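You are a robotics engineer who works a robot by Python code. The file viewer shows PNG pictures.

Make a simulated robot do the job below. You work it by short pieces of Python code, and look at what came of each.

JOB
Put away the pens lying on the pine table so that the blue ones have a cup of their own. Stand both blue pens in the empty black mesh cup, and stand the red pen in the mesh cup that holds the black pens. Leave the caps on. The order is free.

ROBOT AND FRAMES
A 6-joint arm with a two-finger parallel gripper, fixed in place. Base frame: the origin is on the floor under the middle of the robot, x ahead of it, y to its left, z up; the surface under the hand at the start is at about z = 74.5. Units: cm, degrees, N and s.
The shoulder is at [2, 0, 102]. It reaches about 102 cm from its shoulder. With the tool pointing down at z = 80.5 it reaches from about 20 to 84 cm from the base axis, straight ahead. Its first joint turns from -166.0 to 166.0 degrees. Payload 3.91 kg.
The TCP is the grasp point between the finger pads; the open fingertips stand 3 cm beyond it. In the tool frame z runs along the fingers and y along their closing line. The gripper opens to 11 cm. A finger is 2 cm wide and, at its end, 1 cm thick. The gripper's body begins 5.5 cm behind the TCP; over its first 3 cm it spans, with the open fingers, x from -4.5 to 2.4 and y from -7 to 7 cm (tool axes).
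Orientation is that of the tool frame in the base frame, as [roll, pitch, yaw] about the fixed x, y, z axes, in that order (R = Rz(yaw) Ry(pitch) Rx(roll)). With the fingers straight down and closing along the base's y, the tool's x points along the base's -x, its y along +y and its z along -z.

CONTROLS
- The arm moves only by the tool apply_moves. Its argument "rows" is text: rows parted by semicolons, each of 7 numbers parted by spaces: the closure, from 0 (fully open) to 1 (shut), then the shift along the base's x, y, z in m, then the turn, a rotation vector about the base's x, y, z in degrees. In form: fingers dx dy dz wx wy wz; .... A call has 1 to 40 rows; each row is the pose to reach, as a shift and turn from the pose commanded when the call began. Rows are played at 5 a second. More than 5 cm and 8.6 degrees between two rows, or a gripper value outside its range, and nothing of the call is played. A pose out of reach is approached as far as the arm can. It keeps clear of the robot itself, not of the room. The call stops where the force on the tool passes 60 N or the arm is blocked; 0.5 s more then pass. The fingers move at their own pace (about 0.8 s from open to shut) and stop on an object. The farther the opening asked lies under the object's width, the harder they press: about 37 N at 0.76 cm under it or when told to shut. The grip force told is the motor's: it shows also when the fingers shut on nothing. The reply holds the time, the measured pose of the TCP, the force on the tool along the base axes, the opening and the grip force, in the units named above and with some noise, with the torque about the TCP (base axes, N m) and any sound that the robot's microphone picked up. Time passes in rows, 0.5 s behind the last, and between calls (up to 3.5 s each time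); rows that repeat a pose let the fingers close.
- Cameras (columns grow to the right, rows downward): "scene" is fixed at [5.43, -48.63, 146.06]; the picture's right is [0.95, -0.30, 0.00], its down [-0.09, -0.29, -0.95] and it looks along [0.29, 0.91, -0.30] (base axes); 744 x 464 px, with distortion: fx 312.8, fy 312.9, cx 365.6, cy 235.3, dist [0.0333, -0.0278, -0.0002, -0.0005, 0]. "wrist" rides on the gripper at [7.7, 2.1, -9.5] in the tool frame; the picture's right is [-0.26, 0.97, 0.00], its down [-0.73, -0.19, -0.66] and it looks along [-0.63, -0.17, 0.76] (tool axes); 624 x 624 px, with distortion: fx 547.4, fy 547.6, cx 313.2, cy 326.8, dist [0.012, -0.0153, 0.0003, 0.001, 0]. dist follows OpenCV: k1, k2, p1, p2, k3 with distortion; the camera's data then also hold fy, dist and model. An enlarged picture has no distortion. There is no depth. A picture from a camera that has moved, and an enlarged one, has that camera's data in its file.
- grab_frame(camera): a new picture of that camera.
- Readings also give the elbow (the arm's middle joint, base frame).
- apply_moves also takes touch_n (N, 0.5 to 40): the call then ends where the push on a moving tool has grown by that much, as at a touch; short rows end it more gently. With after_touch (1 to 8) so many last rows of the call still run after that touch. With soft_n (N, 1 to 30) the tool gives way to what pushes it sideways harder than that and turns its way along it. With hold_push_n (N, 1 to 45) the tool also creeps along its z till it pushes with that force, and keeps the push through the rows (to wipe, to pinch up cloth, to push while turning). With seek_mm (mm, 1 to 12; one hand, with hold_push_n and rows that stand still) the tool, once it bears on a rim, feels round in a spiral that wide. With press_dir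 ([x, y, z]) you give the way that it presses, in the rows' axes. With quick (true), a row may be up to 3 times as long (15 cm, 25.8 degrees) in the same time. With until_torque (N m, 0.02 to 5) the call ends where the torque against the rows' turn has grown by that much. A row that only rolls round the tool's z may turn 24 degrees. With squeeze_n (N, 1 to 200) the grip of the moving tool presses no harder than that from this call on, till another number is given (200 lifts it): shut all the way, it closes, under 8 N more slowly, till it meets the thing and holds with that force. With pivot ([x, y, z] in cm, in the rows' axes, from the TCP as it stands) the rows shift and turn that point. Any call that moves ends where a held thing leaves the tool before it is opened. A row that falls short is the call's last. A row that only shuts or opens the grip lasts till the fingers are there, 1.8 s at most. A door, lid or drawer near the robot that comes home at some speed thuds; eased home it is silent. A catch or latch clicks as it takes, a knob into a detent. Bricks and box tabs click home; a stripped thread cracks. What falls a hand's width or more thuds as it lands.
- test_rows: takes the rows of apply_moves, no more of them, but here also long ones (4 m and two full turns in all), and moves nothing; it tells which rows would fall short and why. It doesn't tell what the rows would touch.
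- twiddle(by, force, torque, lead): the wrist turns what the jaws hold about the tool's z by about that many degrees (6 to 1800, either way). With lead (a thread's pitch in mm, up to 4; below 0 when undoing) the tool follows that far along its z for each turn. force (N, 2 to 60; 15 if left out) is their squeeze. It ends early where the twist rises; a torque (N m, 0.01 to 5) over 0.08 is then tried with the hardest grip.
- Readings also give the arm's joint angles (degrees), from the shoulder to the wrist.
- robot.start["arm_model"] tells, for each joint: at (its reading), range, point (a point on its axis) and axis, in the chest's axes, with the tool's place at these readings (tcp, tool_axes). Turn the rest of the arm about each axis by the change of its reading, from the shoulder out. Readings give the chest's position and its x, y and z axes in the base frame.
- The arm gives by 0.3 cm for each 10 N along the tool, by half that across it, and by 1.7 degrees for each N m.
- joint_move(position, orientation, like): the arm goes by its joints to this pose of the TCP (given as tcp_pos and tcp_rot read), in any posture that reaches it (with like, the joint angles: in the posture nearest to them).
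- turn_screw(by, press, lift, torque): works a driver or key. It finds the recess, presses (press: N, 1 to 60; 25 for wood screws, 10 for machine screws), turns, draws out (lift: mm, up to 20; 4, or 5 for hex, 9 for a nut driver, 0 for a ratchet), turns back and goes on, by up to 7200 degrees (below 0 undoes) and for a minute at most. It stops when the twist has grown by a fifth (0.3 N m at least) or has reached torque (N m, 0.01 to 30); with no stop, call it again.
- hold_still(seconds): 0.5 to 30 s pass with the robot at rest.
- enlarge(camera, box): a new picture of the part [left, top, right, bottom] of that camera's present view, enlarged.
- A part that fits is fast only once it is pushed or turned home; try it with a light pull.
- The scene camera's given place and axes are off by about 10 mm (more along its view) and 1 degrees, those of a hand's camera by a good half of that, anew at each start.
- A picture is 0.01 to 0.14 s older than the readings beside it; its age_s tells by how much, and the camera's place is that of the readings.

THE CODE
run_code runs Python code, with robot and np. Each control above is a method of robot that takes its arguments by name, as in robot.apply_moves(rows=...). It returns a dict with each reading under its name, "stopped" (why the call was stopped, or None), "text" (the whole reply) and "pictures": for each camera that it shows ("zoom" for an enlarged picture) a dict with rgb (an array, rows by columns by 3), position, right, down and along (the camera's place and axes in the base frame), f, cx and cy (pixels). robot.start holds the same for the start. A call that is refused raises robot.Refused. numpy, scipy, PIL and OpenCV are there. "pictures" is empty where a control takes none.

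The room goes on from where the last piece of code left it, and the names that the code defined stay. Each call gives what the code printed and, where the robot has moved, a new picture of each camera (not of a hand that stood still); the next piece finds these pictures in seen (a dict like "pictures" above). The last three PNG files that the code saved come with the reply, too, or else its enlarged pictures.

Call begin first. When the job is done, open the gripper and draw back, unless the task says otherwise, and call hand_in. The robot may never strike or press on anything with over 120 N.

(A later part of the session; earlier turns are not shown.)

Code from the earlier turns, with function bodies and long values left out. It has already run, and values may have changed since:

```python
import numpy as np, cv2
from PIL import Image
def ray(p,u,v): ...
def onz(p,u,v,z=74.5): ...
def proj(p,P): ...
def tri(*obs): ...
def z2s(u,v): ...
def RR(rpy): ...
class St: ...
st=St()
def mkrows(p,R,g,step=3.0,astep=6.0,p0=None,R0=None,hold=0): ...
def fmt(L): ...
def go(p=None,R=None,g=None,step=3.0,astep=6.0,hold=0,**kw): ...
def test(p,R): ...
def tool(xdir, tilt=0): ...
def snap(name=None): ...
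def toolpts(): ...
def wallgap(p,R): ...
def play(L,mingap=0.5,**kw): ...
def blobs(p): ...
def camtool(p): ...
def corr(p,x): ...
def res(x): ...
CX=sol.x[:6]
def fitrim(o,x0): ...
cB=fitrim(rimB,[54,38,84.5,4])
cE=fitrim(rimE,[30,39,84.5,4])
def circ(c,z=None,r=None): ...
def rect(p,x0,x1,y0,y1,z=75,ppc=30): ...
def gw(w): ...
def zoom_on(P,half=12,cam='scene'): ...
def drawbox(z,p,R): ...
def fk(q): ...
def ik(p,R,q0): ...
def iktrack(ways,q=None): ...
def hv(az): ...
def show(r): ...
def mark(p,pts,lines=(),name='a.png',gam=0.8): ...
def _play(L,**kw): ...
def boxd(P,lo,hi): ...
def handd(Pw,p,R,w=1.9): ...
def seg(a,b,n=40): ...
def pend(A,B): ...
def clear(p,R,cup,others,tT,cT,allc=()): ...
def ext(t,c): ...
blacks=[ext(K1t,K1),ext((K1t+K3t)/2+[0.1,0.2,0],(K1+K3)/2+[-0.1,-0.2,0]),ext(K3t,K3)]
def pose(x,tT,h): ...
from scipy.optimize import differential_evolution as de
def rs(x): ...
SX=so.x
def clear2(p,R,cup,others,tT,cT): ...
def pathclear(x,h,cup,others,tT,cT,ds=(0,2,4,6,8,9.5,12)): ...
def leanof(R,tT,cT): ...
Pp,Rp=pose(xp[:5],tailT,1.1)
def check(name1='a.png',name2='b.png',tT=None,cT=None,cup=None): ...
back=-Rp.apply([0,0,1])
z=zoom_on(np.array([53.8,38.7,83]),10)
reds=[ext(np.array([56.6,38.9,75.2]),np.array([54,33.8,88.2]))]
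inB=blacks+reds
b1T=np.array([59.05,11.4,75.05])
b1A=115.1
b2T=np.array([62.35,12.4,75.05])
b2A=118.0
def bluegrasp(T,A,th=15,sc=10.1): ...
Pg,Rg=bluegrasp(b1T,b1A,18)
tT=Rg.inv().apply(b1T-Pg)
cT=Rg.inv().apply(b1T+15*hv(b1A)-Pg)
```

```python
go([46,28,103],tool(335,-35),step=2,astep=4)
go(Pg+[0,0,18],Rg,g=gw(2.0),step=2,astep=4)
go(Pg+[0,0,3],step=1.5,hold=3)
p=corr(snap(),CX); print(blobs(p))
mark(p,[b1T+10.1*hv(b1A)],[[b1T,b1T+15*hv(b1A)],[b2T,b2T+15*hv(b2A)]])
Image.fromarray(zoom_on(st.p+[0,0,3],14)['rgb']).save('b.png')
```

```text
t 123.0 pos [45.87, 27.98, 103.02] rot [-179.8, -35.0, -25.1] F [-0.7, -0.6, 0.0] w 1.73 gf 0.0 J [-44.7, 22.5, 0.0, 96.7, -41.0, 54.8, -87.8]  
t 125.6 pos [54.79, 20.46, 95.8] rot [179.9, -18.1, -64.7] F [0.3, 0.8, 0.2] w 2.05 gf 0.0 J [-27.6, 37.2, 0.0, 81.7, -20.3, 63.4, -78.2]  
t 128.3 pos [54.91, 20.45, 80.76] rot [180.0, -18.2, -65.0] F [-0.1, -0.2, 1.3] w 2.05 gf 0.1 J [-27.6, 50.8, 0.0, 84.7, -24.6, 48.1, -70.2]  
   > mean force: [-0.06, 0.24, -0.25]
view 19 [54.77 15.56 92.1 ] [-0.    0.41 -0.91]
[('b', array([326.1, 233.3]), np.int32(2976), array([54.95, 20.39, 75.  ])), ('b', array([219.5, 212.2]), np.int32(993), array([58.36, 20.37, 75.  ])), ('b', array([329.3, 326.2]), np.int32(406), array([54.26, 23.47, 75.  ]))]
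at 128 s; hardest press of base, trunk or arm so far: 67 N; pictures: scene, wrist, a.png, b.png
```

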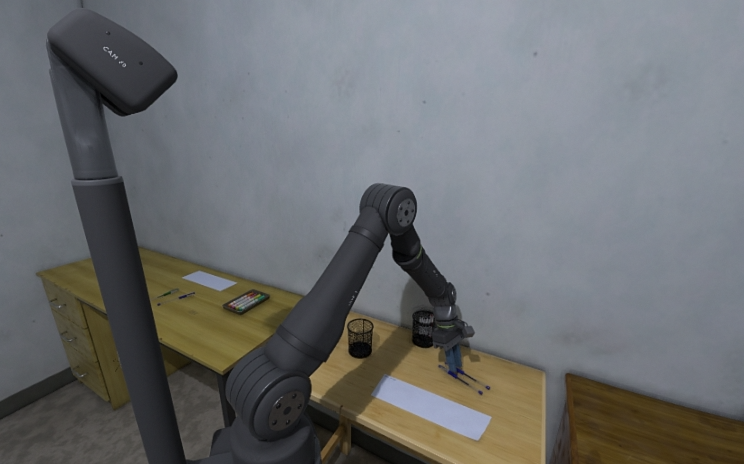

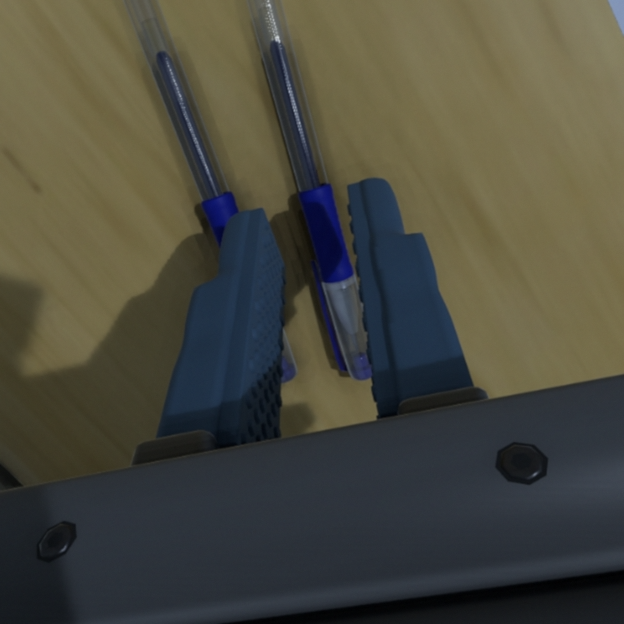

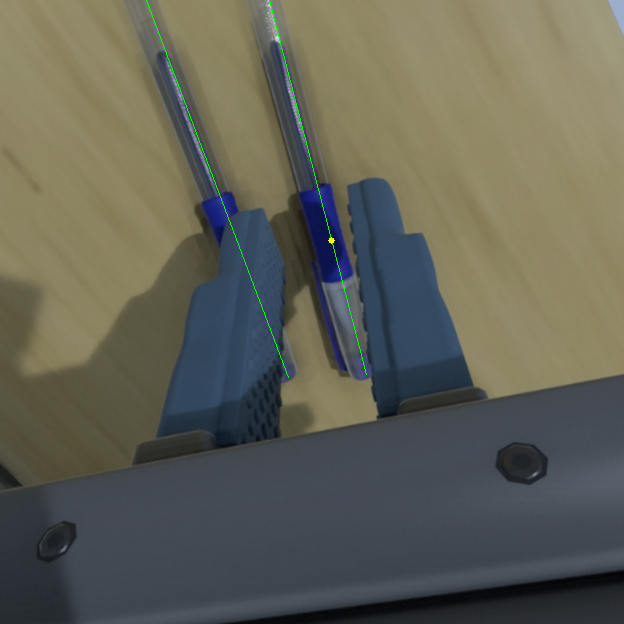

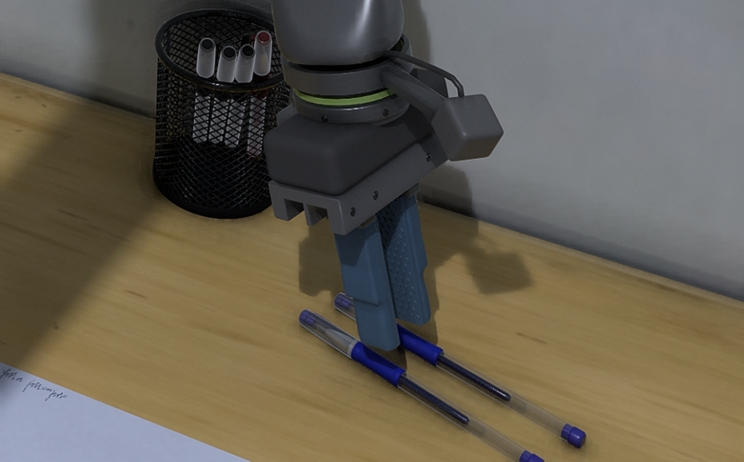

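```python
go(Pg+[0,0,1.2],step=0.6,touch_n=3)
go(Pg+[0,0,-0.6],step=0.12,touch_n=3)
print(Pg)
Image.fromarray(zoom_on(st.p+[0,0,3],14)['rgb']).save('b.png')
```

```text
t 129.4 pos [54.71, 20.5, 78.94] rot [180.0, -18.2, -65.0] F [-0.1, 0.0, -0.6] w 2.05 gf 0.0 J [-27.6, 52.7, 0.0, 84.5, -25.3, 46.5, -69.2]  
t 132.6 pos [54.72, 20.53, 77.61] rot [180.0, -18.2, -65.0] F [0.5, 0.0, 0.1] w 2.05 gf 0.0 J [-27.6, 54.1, 0.0, 84.4, -25.8, 45.4, -68.5] STOP stopped in row 14: the force on the tool changed by as much as was asked; the commanded pose now lies on the row's line, as far along as the tool got
[54.78 20.52 77.76]
at 133 s; hardest press of base, trunk or arm so far: 67 N; pictures: scene, wrist, b.png
```

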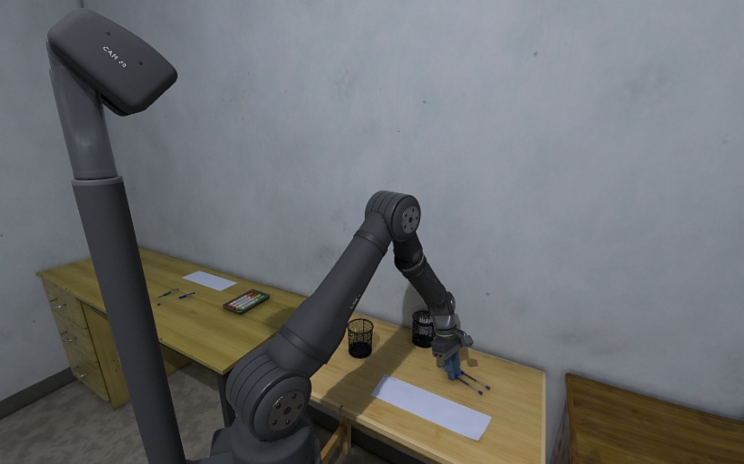

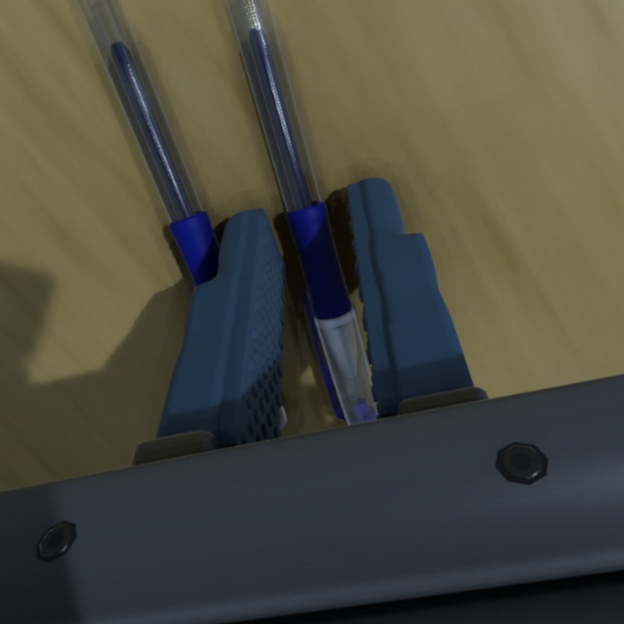

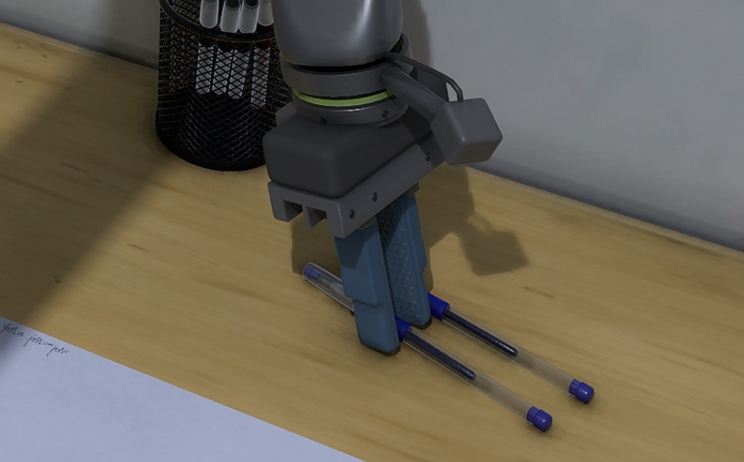

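```python
go(st.p+[0,0,0.08])
go(g=1.0,hold=5,squeeze_n=15)
Pgr=np.array(st.last['tcp_pos'])
tT=Rg.inv().apply(b1T-Pgr); cT=Rg.inv().apply(b1T+15*hv(b1A)-Pgr); tT[1]=cT[1]=0; print(tT,cT)
go(st.p+[0,0,4],step=0.6,hold=1)
Image.fromarray(zoom_on(st.p+[0,0,0],10)['rgb']).save('b.png')
xd=295
for tilt,bk,lat in ((55,2.0,0),(55,2.4,0.7),(58,2.0,0.8),(58,2.2,1.0),(60,2,1.0)):
    R_=tool(xd,tilt); t=np.r_[cE[:2],75.1]+bk*hv(xd)+lat*hv(xd+90); p_=t-R_.apply(tT)
    print(tilt,bk,lat,p_,clear2(p_,R_,cE,[],tT,cT),np.array(leanof(R_,tT,cT)[:2]))
```

```text
t 133.1 pos [54.77, 20.5, 77.64] rot [-179.9, -18.2, -65.0] F [-0.3, 0.4, -1.2] w 2.05 gf 0.0 J [-27.6, 53.9, 0.0, 84.4, -25.8, 45.4, -68.5]  
t 135.3 pos [54.76, 20.5, 77.63] rot [180.0, -18.2, -65.0] F [1.0, -0.4, -0.2] w 0.95 gf 19.0 J [-27.6, 54.0, 0.0, 84.4, -25.8, 45.4, -68.5]  
   > mean force: [0.01, 0.05, -0.08]
[8.77 0.   5.56] [-5.5   0.    0.93]
t 137.2 pos [54.74, 20.37, 81.74] rot [180.0, -18.2, -65.0] F [0.1, -0.3, 0.3] w 0.95 gf 19.1 J [-27.6, 49.8, 0.0, 84.8, -24.3, 48.9, -70.7]  
55 2.0 0 [30.74 38.25 85.48] [ 1.3   9.    0.76  9.   16.63] [115.  17.]
55 2.4 0.7 [31.55 38.18 85.48] [ 0.8   9.    0.2   9.   16.11] [115.  17.]
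58 2.0 0.8 [31.7  38.09 85.49] [ 1.14  9.    0.09  9.   16.16] [115.  14.]
58 2.2 1.0 [31.96 38.   85.49] [ 0.88  9.   -0.1   9.   16.04] [115.  14.]
60 2 1.0 [32.03 37.85 85.48] [ 1.06  9.   -0.06  9.   16.16] [115.  12.]
at 137 s; hardest press of base, trunk or arm so far: 67 N; pictures: scene, wrist, b.png
```

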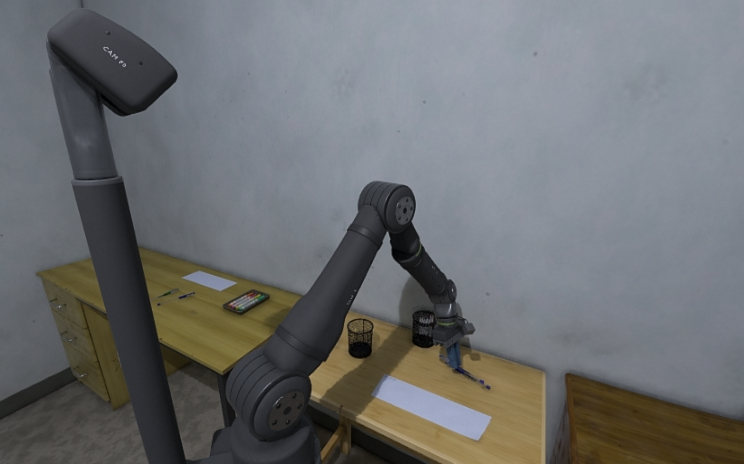

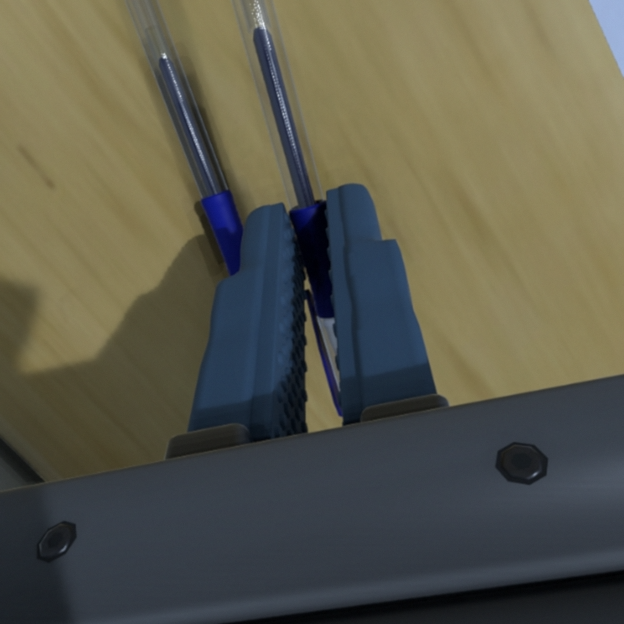

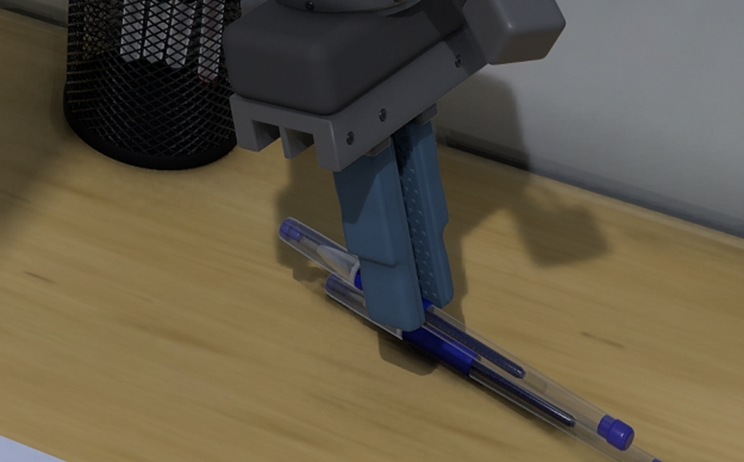

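```python
for tilt,bk,lat,zt in ((55,1.9,0.6,75.4),(54,2.0,0.6,75.5),(54,2.1,0.7,75.6)):
    R_=tool(xd,tilt); t=np.r_[cE[:2],zt]+bk*hv(xd)+lat*hv(xd+90); p_=t-R_.apply(tT)
    print(tilt,bk,lat,p_,clear2(p_,R_,cE,[],tT,cT),np.array(leanof(R_,tT,cT)[:2]))
Rp=tool(xd,54); t=np.r_[cE[:2],75.5]+2.0*hv(xd)+0.6*hv(xd+90); Pp=t-Rp.apply(tT)
dv=np.array([0,0,1.])-0.15*hv(xd)
for d in (0,2,5,9,12): print(d,clear2(Pp+dv*d,Rp,cE,[],tT,cT),Pp+dv*d+Rp.apply(tT))
iktrack([(Pg+[0,0,20],Rg),(np.array([42,24,103]),tool(xd,20)),(Pp+dv*16,Rp),(Pp,Rp)])
go(Pg+[0,0,20],step=2)
go([42,24,103],tool(xd,20),step=2,astep=4)
go(Pp+dv*16,Rp,step=2,astep=4)
go(Pp+dv*11.5,step=1,hold=3)
check(tT=tT,cT=cT,cup=cE)
```

```text
55 1.9 0.6 [31.24 38.59 85.78] [ 1.31  9.    0.67  9.   16.03] [115.  17.]
54 2.0 0.6 [31.21 38.66 85.87] [ 1.22  9.    0.74  9.   15.97] [115.  18.]
54 2.1 0.7 [31.34 38.62 85.97] [ 1.1   9.    0.7   9.   15.91] [115.  18.]
0 [ 1.22  9.    0.74  9.   15.97] [31.49 38.07 75.5 ]
2 [ 1.57  9.    1.75  9.   15.87] [31.36 38.34 77.5 ]
5 [ 2.07  9.    4.15  9.   15.71] [31.17 38.75 80.5 ]
9 [ 2.7   9.    7.98  9.   15.5 ] [30.92 39.29 84.5 ]
12 [ 9.    9.   10.93  9.   15.35] [30.73 39.7  87.5 ]
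[54.78 20.52 97.76] [-28.  36.   0.  81. -20.  66. -79.] maxstep 3 |J4,5,6|max [23. 66. 79.] J3max 85 J5min 51 wall 7.6 wrist [ 52.  26. 117.]
[ 42  24 103] [ -22.   20.    0.   96.   22.   67. -102.] maxstep 6 |J4,5,6|max [ 22.  67. 102.] J3max 96 J5min 65 wall 17.6 wrist [ 45.  18. 122.]
[ 30.2   40.84 101.87] [ -36.   24.    0.  105.   66.   60. -119.] maxstep 7 |J4,5,6|max [ 66.  66. 119.] J3max 105 J5min 60 wall 15.1 wrist [ 37.  26. 114.]
[31.21 38.66 85.87] [ -33.   44.    0.  108.   77.   55. -145.] maxstep 4 |J4,5,6|max [ 77.  59. 145.] J3max 108 J5min 55 wall 16.0 wrist [38. 24. 98.]
t 139.5 pos [54.82, 20.35, 97.8] rot [-179.9, -18.2, -65.0] F [-0.2, -0.8, -0.8] w 0.95 gf 18.9 J [-27.6, 35.7, 0.0, 80.8, -19.9, 65.6, -78.8]  
t 141.9 pos [42.03, 24.0, 103.14] rot [-179.9, 20.0, -65.0] F [0.0, 0.5, 0.2] w 0.95 gf 18.5 J [-22.2, 20.2, 0.0, 95.6, 21.9, 66.7, -102.0]  
t 144.5 pos [30.19, 40.75, 101.99] rot [179.8, 54.0, -65.2] F [0.4, 0.0, 0.2] w 0.95 gf 18.7 J [-36.1, 24.2, 0.0, 104.9, 65.8, 60.6, -118.9]  
t 146.2 pos [30.57, 40.16, 97.24] rot [179.8, 54.0, -65.2] F [-0.6, -0.6, -0.3] w 0.95 gf 18.8 J [-35.2, 29.1, 0.0, 106.7, 68.9, 58.6, -126.3]  
   > mean force: [-0.03, -0.23, -0.43]
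view 20 [33.76 28.19 96.73] [-0.26  0.96  0.07]
tail [30.83 39.56 86.87]
at 146 s; hardest press of base, trunk or arm so far: 67 N; pictures: scene, wrist, a.png, b.png
```

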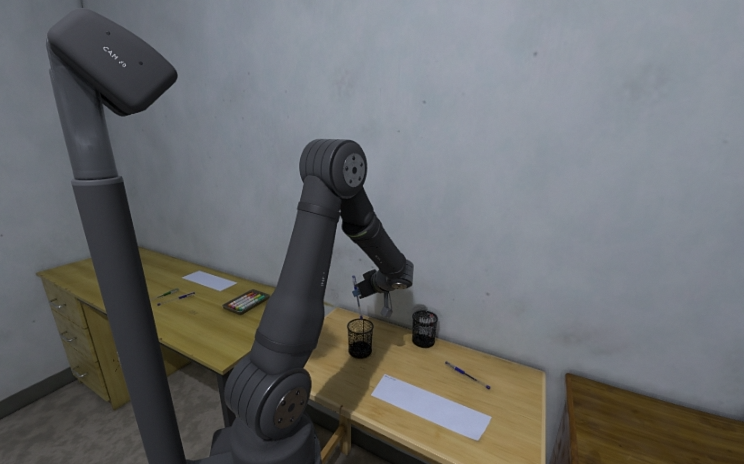

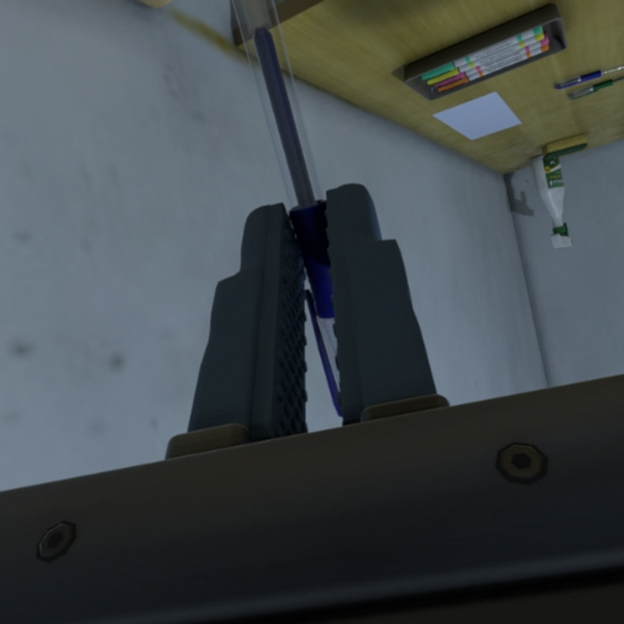

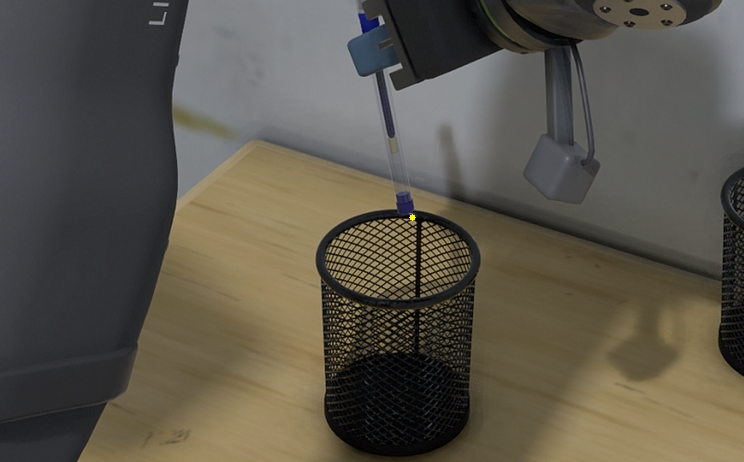

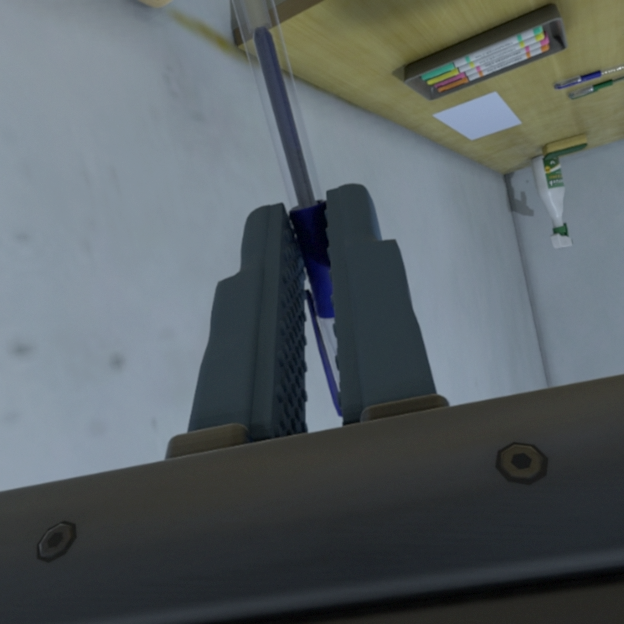

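```python
go(Pp+dv*3,step=0.5,touch_n=2.5)
go(Pp,step=0.3,hold=2,touch_n=2.5)
check(tT=tT,cT=cT,cup=cE)
```

```text
t 150.2 pos [30.97, 39.02, 88.9] rot [179.7, 54.0, -65.2] F [0.0, -0.4, 0.7] w 0.95 gf 19.6 J [-33.6, 39.5, 0.0, 108.2, 75.1, 55.9, -140.1]  
t 153.0 pos [31.32, 38.62, 85.88] rot [179.8, 54.0, -65.2] F [0.3, 0.5, -0.5] w 0.95 gf 19.3 J [-33.0, 43.5, 0.0, 107.9, 77.1, 55.3, -144.7]  
   > mean force: [-0.06, -0.17, -0.02]
view 21 [34.51 26.54 85.32] [-0.26  0.96  0.07]
tail [31.58 38.02 75.51]
at 153 s; hardest press of base, trunk or arm so far: 67 N; pictures: scene, wrist, a.png, b.png
```

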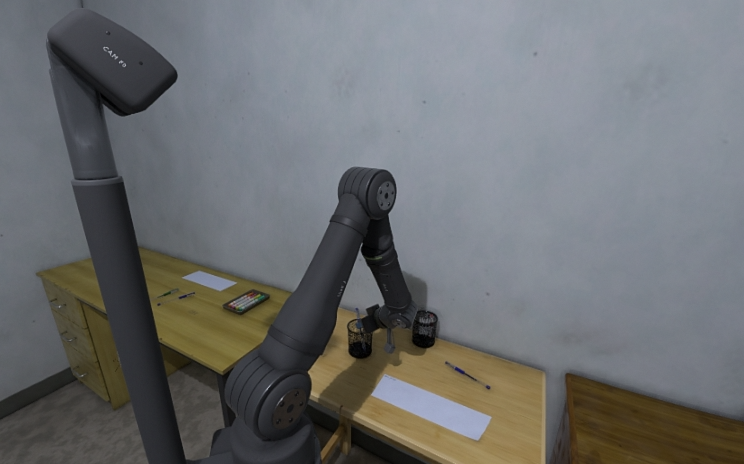

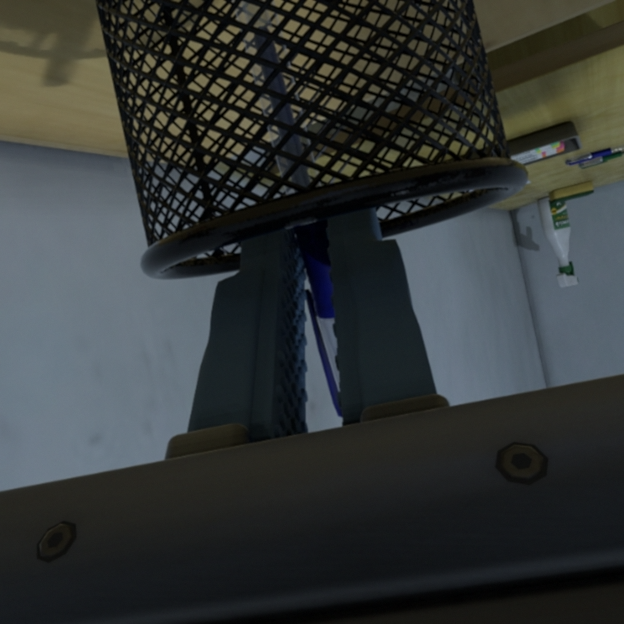

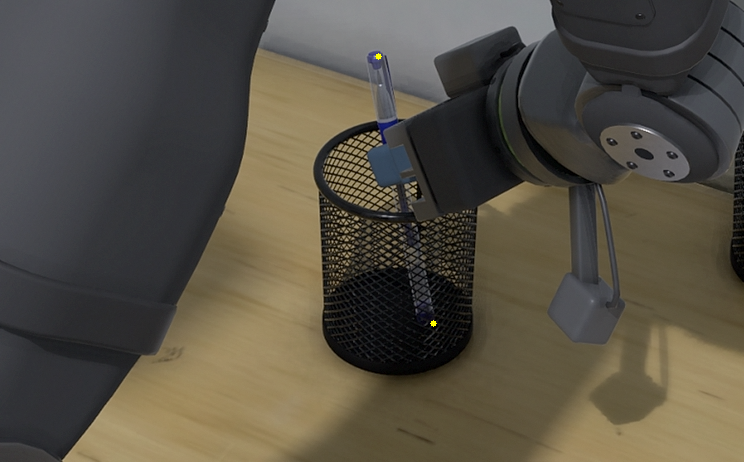

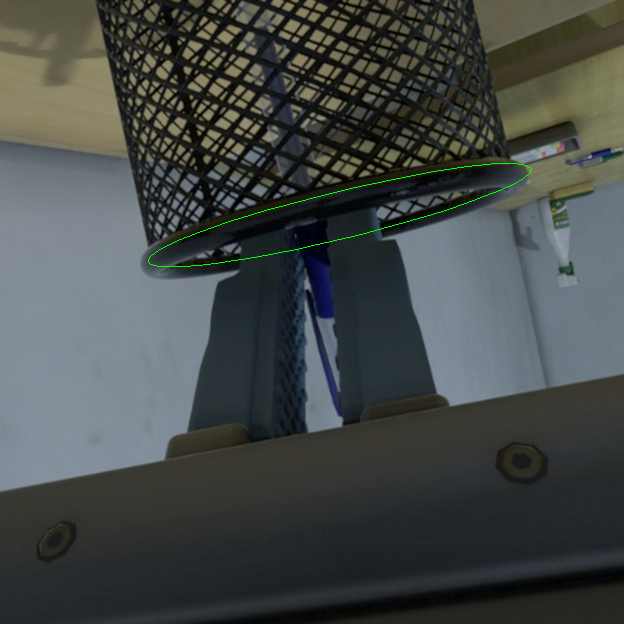

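```python
go(g=gw(1.9),hold=6)
snap('c.png')
back=-Rp.apply([0,0,1])
go(st.p+back*2+[0,0,2],step=0.4,touch_n=3)
go(st.p+back*4+[0,0,8],step=1.2,hold=2)
Image.fromarray(zoom_on(np.r_[cE[:2],82],10)['rgb']).save('a.png')
```

```text
t 155.0 pos [31.32, 38.62, 85.88] rot [179.8, 54.0, -65.2] F [0.1, 0.1, -0.2] w 1.94 gf 0.0 J [-33.0, 43.5, 0.0, 107.9, 77.1, 55.3, -144.7]  
   > mean force: [0.19, 0.04, -0.04]
view 22 [34.51 26.54 85.32] [-0.26  0.96  0.07]
t 157.3 pos [31.95, 37.29, 89.01] rot [179.8, 54.0, -65.2] F [0.1, 0.3, 0.3] w 1.94 gf 0.0 J [-30.8, 39.1, 0.0, 108.4, 73.0, 57.3, -140.5]  
t 159.8 pos [33.12, 34.05, 99.48] rot [179.9, 54.0, -65.1] F [-1.1, 0.5, -0.3] w 1.94 gf 0.1 J [-26.5, 26.0, 0.0, 107.4, 62.9, 65.3, -126.7]  
   > mean force: [-0.09, -0.12, 0.58]
at 160 s; hardest press of base, trunk or arm so far: 67 N; pictures: scene, wrist, c.png, a.png
```

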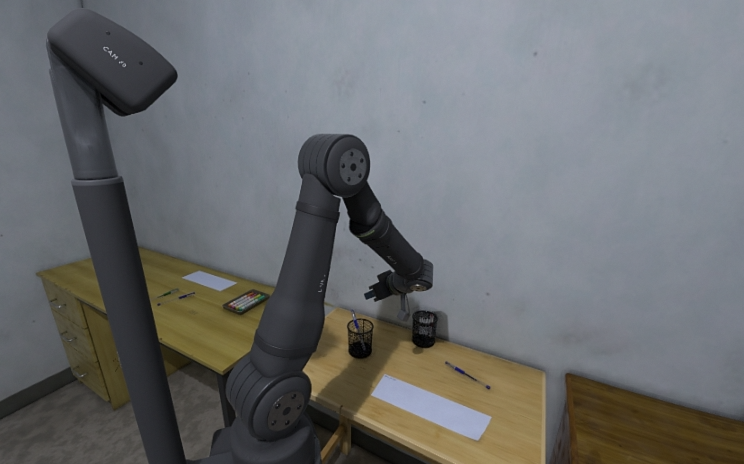

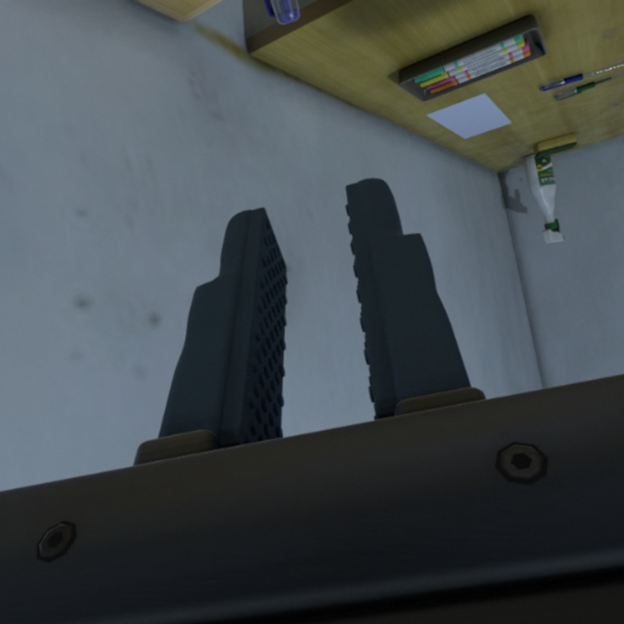

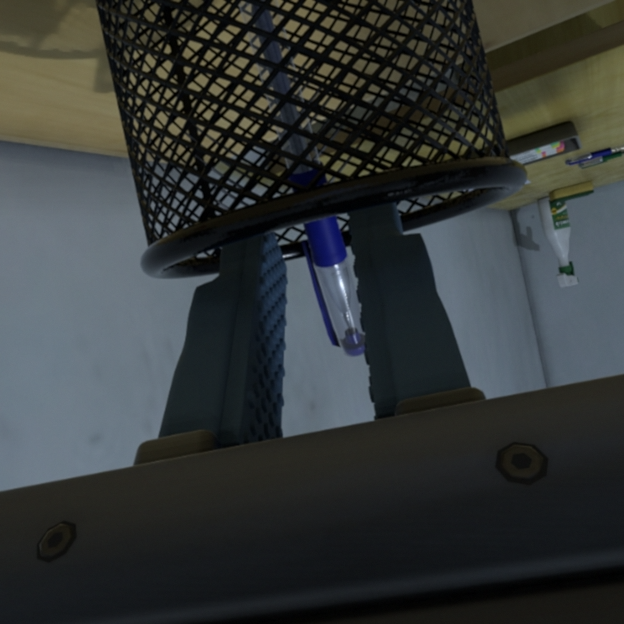

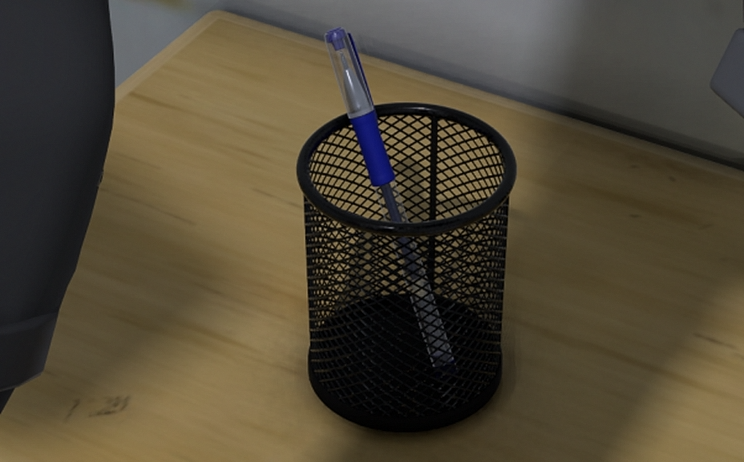

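```python
go([34,32,103],tool(295,-10),g=gw(9),step=2,astep=4,hold=3)
pa=corr(snap(),CX); mark(pa,[],[circ(cE)],name='a.png')
zs=corr(zoom_on(np.r_[cE[:2],82],10),SX); Image.fromarray(zs['rgb']).save('c.png')
Pg,Rg=bluegrasp(b2T,b2A,18)
go(Pg+[0,0,20],Rg,g=gw(2.6),step=2,astep=4)
go(Pg+[0,0,3],step=1.5,hold=3)
p=corr(snap(),CX); print(blobs(p))
mark(p,[b2T+10.1*hv(b2A)],[[b2T,b2T+15*hv(b2A)]],name='b.png');
```

```text
t 163.7 pos [34.0, 31.85, 102.99] rot [-180.0, -9.8, -65.2] F [0.1, -0.6, 0.2] w 8.98 gf 0.0 J [-49.0, 19.7, 0.0, 94.8, -9.5, 69.7, -62.2]  
   > mean force: [0.01, 0.23, -0.2]
view 23 [ 34.57  25.54 113.75] [-0.05  0.52 -0.85]
t 167.1 pos [57.7, 21.23, 97.79] rot [179.7, -17.9, -61.8] F [-0.1, -0.8, -0.3] w 3.01 gf 0.0 J [-26.8, 38.8, 0.0, 75.6, -19.5, 66.6, -83.4]  
t 170.2 pos [57.61, 21.22, 80.9] rot [179.8, -17.9, -62.0] F [0.9, -0.4, 0.5] w 2.56 gf 0.0 J [-27.0, 53.1, 0.0, 79.4, -23.8, 49.8, -75.2]  
   > mean force: [0.11, 0.11, 0.09]
view 24 [57.99 16.4  92.26] [-0.03  0.4  -0.91]
[('b', array([317.8, 233.6]), np.int32(2864), array([58.09, 21.31, 75.  ])), ('b', array([329.2, 343.2]), np.int32(31), array([56.82, 24.92, 75.  ])), ('b', array([358. , 372.2]), np.int32(26), array([55.57, 25.75, 75.  ]))]
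at 170 s; hardest press of base, trunk or arm so far: 67 N; pictures: scene, wrist, a.png, c.png, b.png
```

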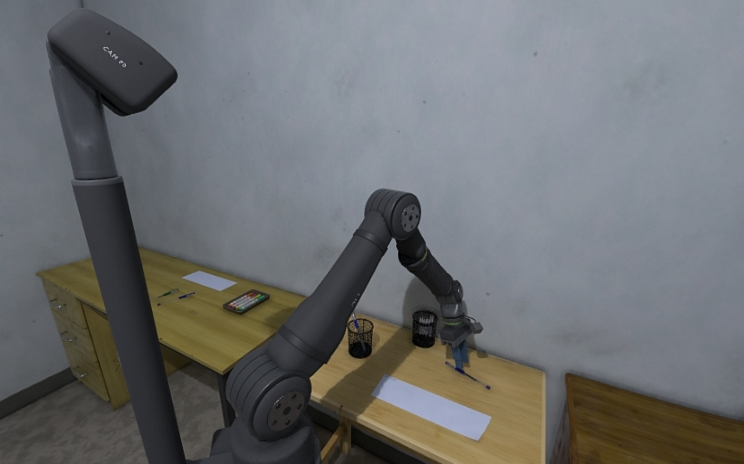

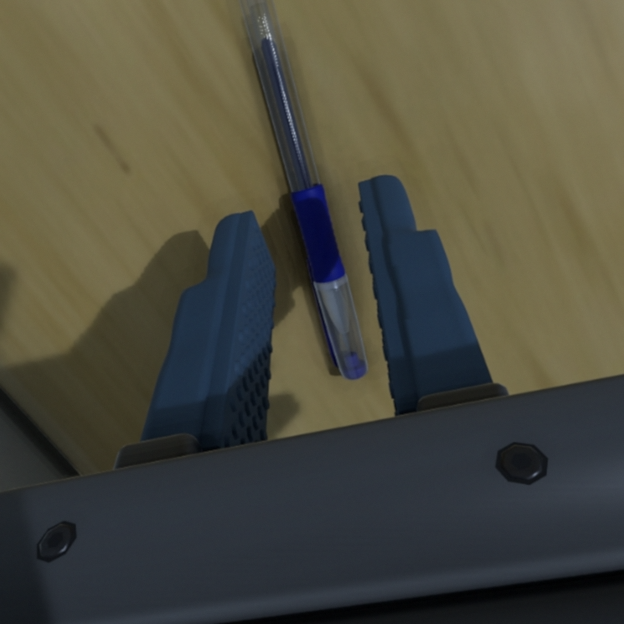

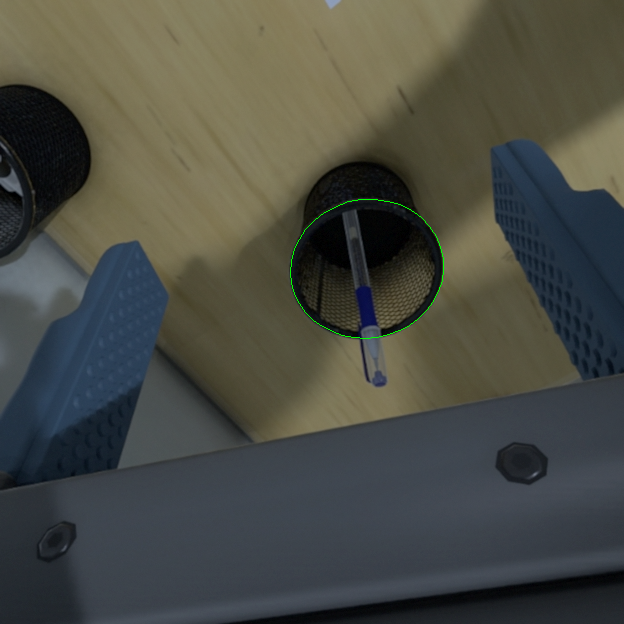

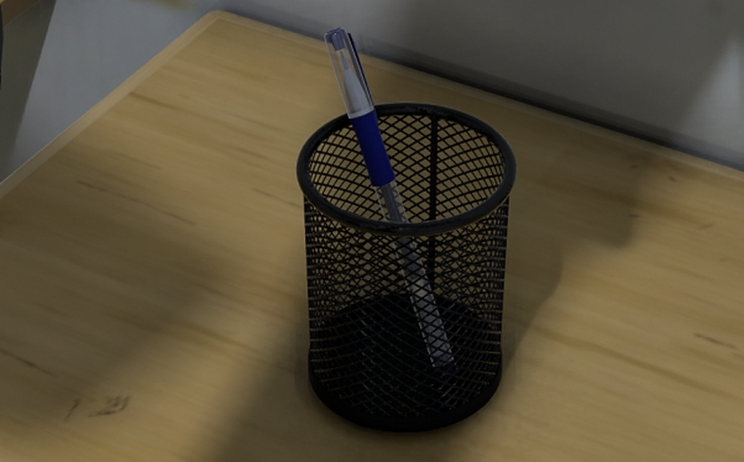

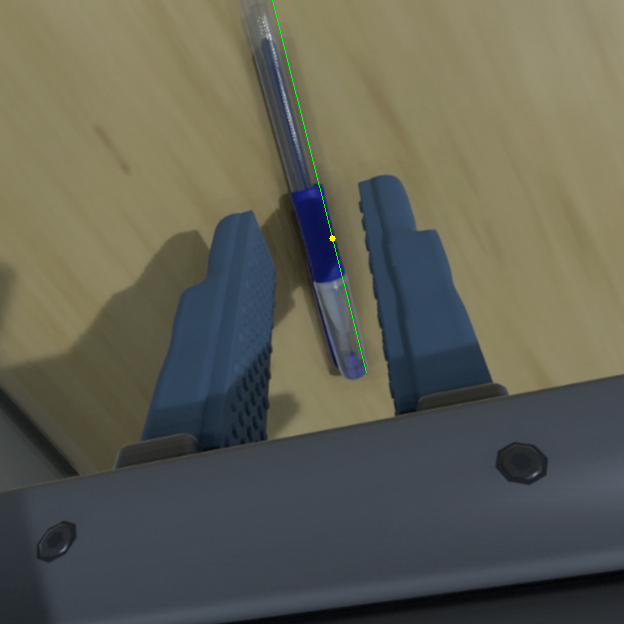

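```python
b2T=b2T+0.32*hv(b2A-90); Pg,Rg=bluegrasp(b2T,b2A,18)
go(Pg+[0,0,3]); go(Pg+[0,0,0.8],step=0.6,touch_n=3)
r=go(Pg+[0,0,-0.6],step=0.12,touch_n=3)
assert r['stopped'] and r['tcp_pos'][2]<77.85
go(st.p+[0,0,0.08])
go(g=1.0,hold=5,squeeze_n=15)
Pgr=np.array(st.last['tcp_pos'])
tT=Rg.inv().apply(b2T-Pgr); cT=Rg.inv().apply(b2T+15*hv(b2A)-Pgr); print(tT,cT); tT[1]=cT[1]=0
go(st.p+[0,0,4],step=0.6,hold=1)
Image.fromarray(zoom_on(st.p+[0,0,0],10)['rgb']).save('b.png')
c1,e=tri((pa,379,381),(zs,336,35)); g1,e2=tri((pa,363,288),(zs,383,182)); t1=onz(zs,448,374,75.0); print(c1,e,g1,e2,t1,np.linalg.norm(c1-t1))
```

```text
t 170.7 pos [57.91, 21.36, 80.87] rot [179.8, -17.9, -61.9] F [0.4, -0.1, -0.8] w 2.56 gf 0.0 J [-27.0, 53.4, 0.0, 78.9, -23.6, 50.1, -75.4]  
t 172.0 pos [57.99, 21.39, 78.66] rot [179.8, -17.9, -61.9] F [-0.7, 0.5, 0.2] w 2.56 gf 0.1 J [-27.0, 55.6, 0.0, 78.7, -24.4, 48.3, -74.3]  
t 174.7 pos [57.94, 21.34, 77.63] rot [179.8, -17.9, -62.0] F [0.1, -0.6, 0.4] w 2.56 gf 0.1 J [-27.0, 56.6, 0.0, 78.5, -24.7, 47.5, -73.8] STOP stopped in row 11: the force on the tool changed by as much as was asked; the commanded pose now lies on the row's line, as far along as the tool got
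t 175.2 pos [57.95, 21.36, 77.75] rot [179.8, -17.9, -61.9] F [0.9, -0.6, 0.9] w 2.56 gf 0.0 J [-27.0, 56.5, 0.0, 78.6, -24.6, 47.6, -73.9]  
t 177.6 pos [57.95, 21.36, 77.75] rot [179.8, -17.9, -61.9] F [-0.3, 0.8, 0.1] w 0.93 gf 17.8 J [-27.0, 56.5, 0.0, 78.6, -24.6, 47.6, -73.9]  
   > mean force: [0.11, -0.04, -0.02]
[8.65 0.   5.65] [-5.61  0.    1.02]
t 179.4 pos [57.95, 21.35, 81.75] rot [179.8, -17.9, -61.9] F [0.4, 0.5, -1.2] w 0.93 gf 18.0 J [-27.0, 52.5, 0.0, 78.9, -23.4, 50.9, -75.8]  
[28.4  44.7  87.85] [0.01, 0.01] [29.69 41.63 82.37] [0.07, 0.07] [31.52 38.15 75.  ] 14.752927052151026
at 179 s; hardest press of base, trunk or arm so far: 67 N; pictures: scene, wrist, b.png
```

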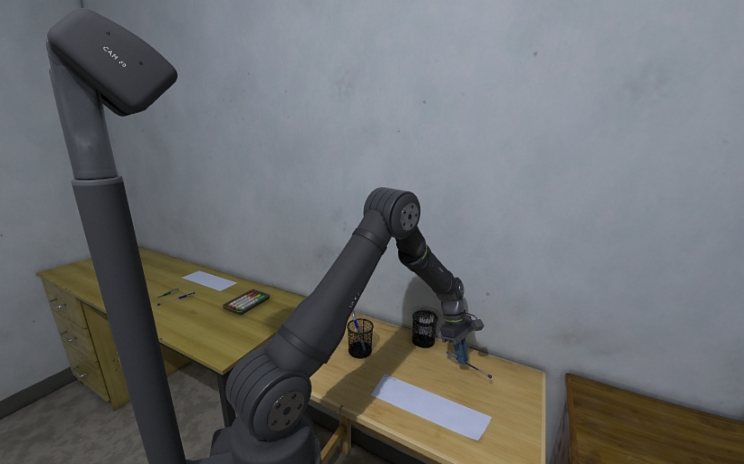

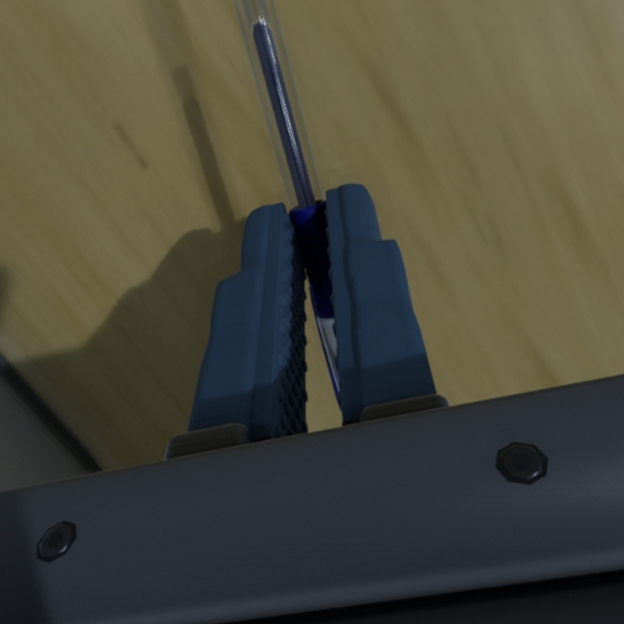

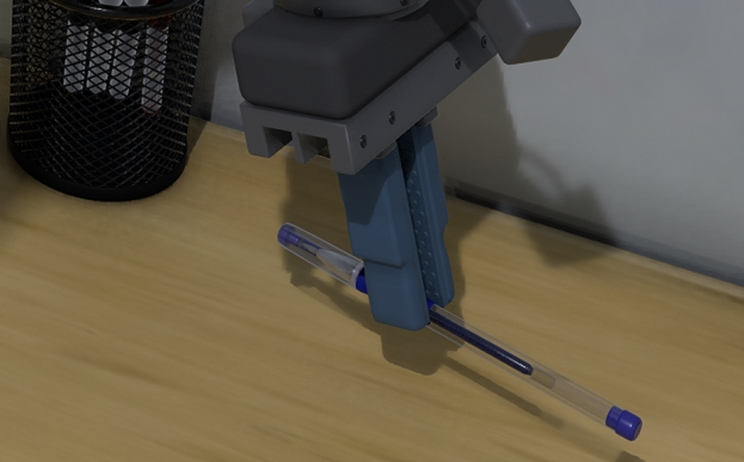

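```python
inE=[ext(t1,c1)]
def pathclear2(x,h,ds=(0,2,4,6,8,9.5,12)):
    p_,R_=pose(x[:5],tT,h)
    return np.min([clear2(p_+np.array([x[5],x[6],10])*d/10,R_,cE,inE,tT,cT) for d in ds],0)
best={}
for h in (0.6,1.0):
    def cost(x):
        c=pathclear2(x,h,ds=(0,4,9)); return -min(c[0],c[1],c[2],c[3])
    r=de(cost,[(27,33),(36.5,41),(275,330),(52,61),(-6,6),(-2,2),(-2,2)],maxiter=60,popsize=8,seed=1,polish=False,tol=1e-3)
    p_,R_=pose(r.x[:5],tT,h); print(h,r.x,pathclear2(r.x,h),'tcp',p_,'cap',p_+R_.apply(cT),np.array(leanof(R_,tT,cT)[:2])); best[h]=r.x
```

```text
0.6 [ 29.33  37.34 287.27  53.57  -5.97   0.74   0.99] [ 0.9   0.89  0.89  0.91 15.75] tcp [30.18 38.23 85.66] cap [29.33 42.31 89.55] [89.93 19.34]
1.0 [ 29.12  37.59 290.4   55.5   -5.94  -0.87   0.83] [ 1.06  1.06  1.06  1.07 17.13] tcp [30.04 38.2  86.08] cap [29.03 42.11 90.11] [91.15 17.5 ]
at 179 s; hardest press of base, trunk or arm so far: 67 N; pictures: none, as the robot has not moved
```

```python
x=[29.25,37.45,289,54.5,-6,0.2,1.0]; print(pathclear2(x,0.7))
Pp,Rp=pose(x[:5],tT,0.7); dv=np.array([x[5],x[6],10])/10
iktrack([(Pg+[0,0,20],Rg),(np.array([42,24,103]),tool(292,20)),(Pp+dv*17,Rp),(Pp,Rp)])
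go(Pg+[0,0,20],step=2)
go([42,24,103],tool(292,20),step=2,astep=4)
go(Pp+dv*17,Rp,step=2,astep=4)
go(Pp+dv*11,step=1)
go(Pp+dv*7,step=0.5,hold=2,touch_n=2.5)
check(tT=tT,cT=cT,cup=cE)
```

```text
[ 0.97  0.95  0.9   0.96 16.13]
[57.9  21.45 97.76] [-27.  39.   0.  75. -20.  67. -83.] maxstep 3 |J4,5,6|max [23. 67. 83.] J3max 79 J5min 53 wall 5.1 wrist [ 55.  27. 117.]
[ 42  24 103] [-22.  20.   0.  96.  22.  65. -99.] maxstep 6 |J4,5,6|max [22. 66. 99.] J3max 96 J5min 65 wall 17.7 wrist [ 45.  17. 122.]
[ 30.47  39.9  102.77] [ -35.   23.    0.  106.   66.   61. -111.] maxstep 7 |J4,5,6|max [ 66.  65. 111.] J3max 106 J5min 61 wall 15.7 wrist [ 37.  25. 115.]
[30.13 38.2  85.77] [ -33.   43.    0.  111.   81.   55. -140.] maxstep 5 |J4,5,6|max [ 81.  59. 140.] J3max 111 J5min 55 wall 17.1 wrist [37. 23. 98.]
t 181.6 pos [57.94, 21.32, 97.71] rot [179.8, -17.9, -61.9] F [0.0, 0.5, -1.0] w 0.93 gf 18.1 J [-26.9, 39.3, 0.0, 75.0, -19.5, 66.9, -83.2]  
t 184.3 pos [42.02, 23.9, 103.0] rot [-179.8, 20.1, -68.0] F [-0.8, -0.5, 0.4] w 0.93 gf 18.3 J [-22.3, 19.7, 0.0, 96.4, 22.2, 65.3, -99.2]  
t 186.7 pos [30.53, 39.78, 102.83] rot [169.9, 54.0, -79.2] F [-0.1, -0.4, -0.4] w 0.93 gf 18.2 J [-34.9, 22.5, 0.0, 106.1, 66.5, 60.6, -111.4]  
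t 188.4 pos [30.38, 39.21, 96.74] rot [170.0, 54.2, -79.2] F [0.2, 0.2, 0.0] w 0.93 gf 17.6 J [-34.3, 28.9, 0.0, 109.0, 71.4, 57.7, -121.7]  
t 190.8 pos [30.28, 38.91, 92.8] rot [170.0, 54.2, -79.2] F [-1.4, -0.9, 1.0] w 0.93 gf 17.5 J [-34.0, 33.6, 0.0, 110.2, 74.9, 56.2, -128.5]  
   > mean force: [-0.16, -0.24, -0.03]
view 25 [31.99 26.63 92.39] [-0.15  0.99  0.06]
tail [29.42 38.19 82.53]
at 191 s; hardest press of base, trunk or arm so far: 67 N; pictures: scene, wrist, a.png, b.png
```

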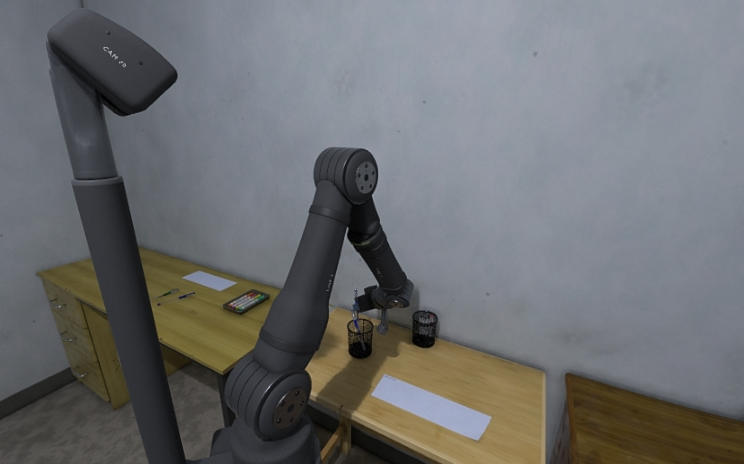

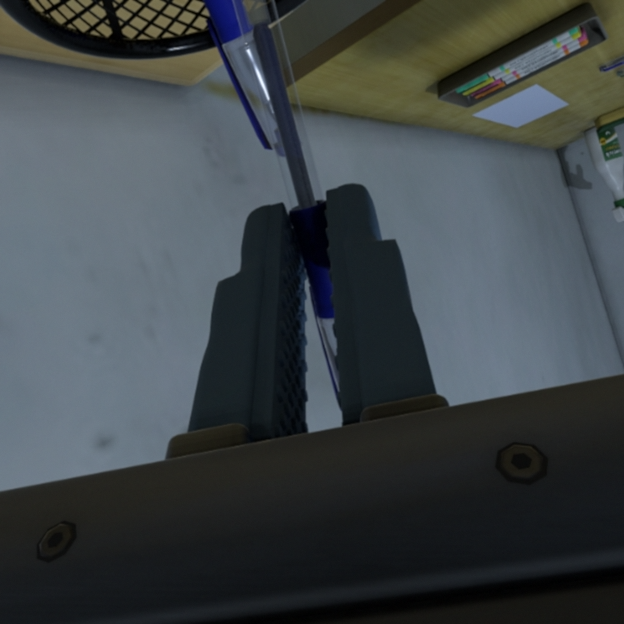

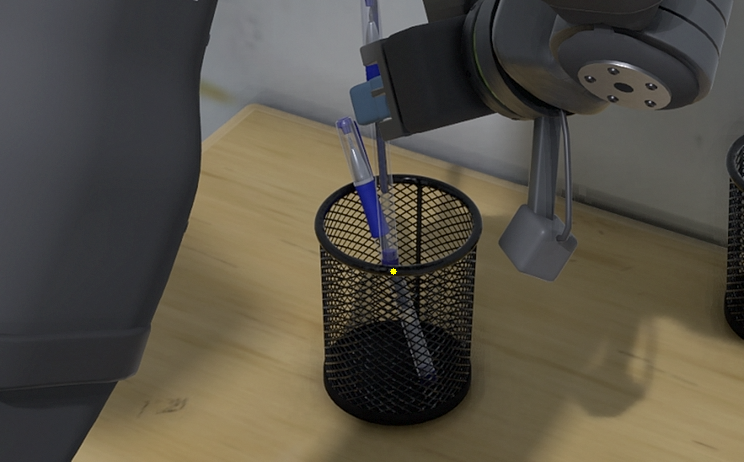

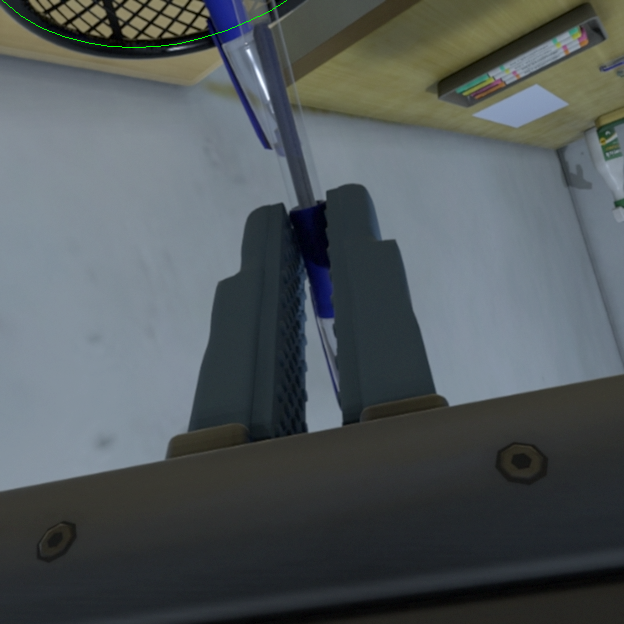

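```python
go(Pp,step=0.35,hold=2,touch_n=2.5)
check(tT=tT,cT=cT,cup=cE)
```

```text
t 195.6 pos [30.07, 38.15, 85.8] rot [170.0, 54.2, -79.2] F [-0.1, -0.2, 0.2] w 0.93 gf 17.8 J [-33.3, 42.9, 0.0, 110.8, 81.1, 54.5, -140.4]  
   > mean force: [-0.16, 0.03, -0.32]
view 26 [31.83 25.91 85.2 ] [-0.15  0.99  0.06]
tail [29.21 37.43 75.53]
at 196 s; hardest press of base, trunk or arm so far: 67 N; pictures: scene, wrist, a.png, b.png
```

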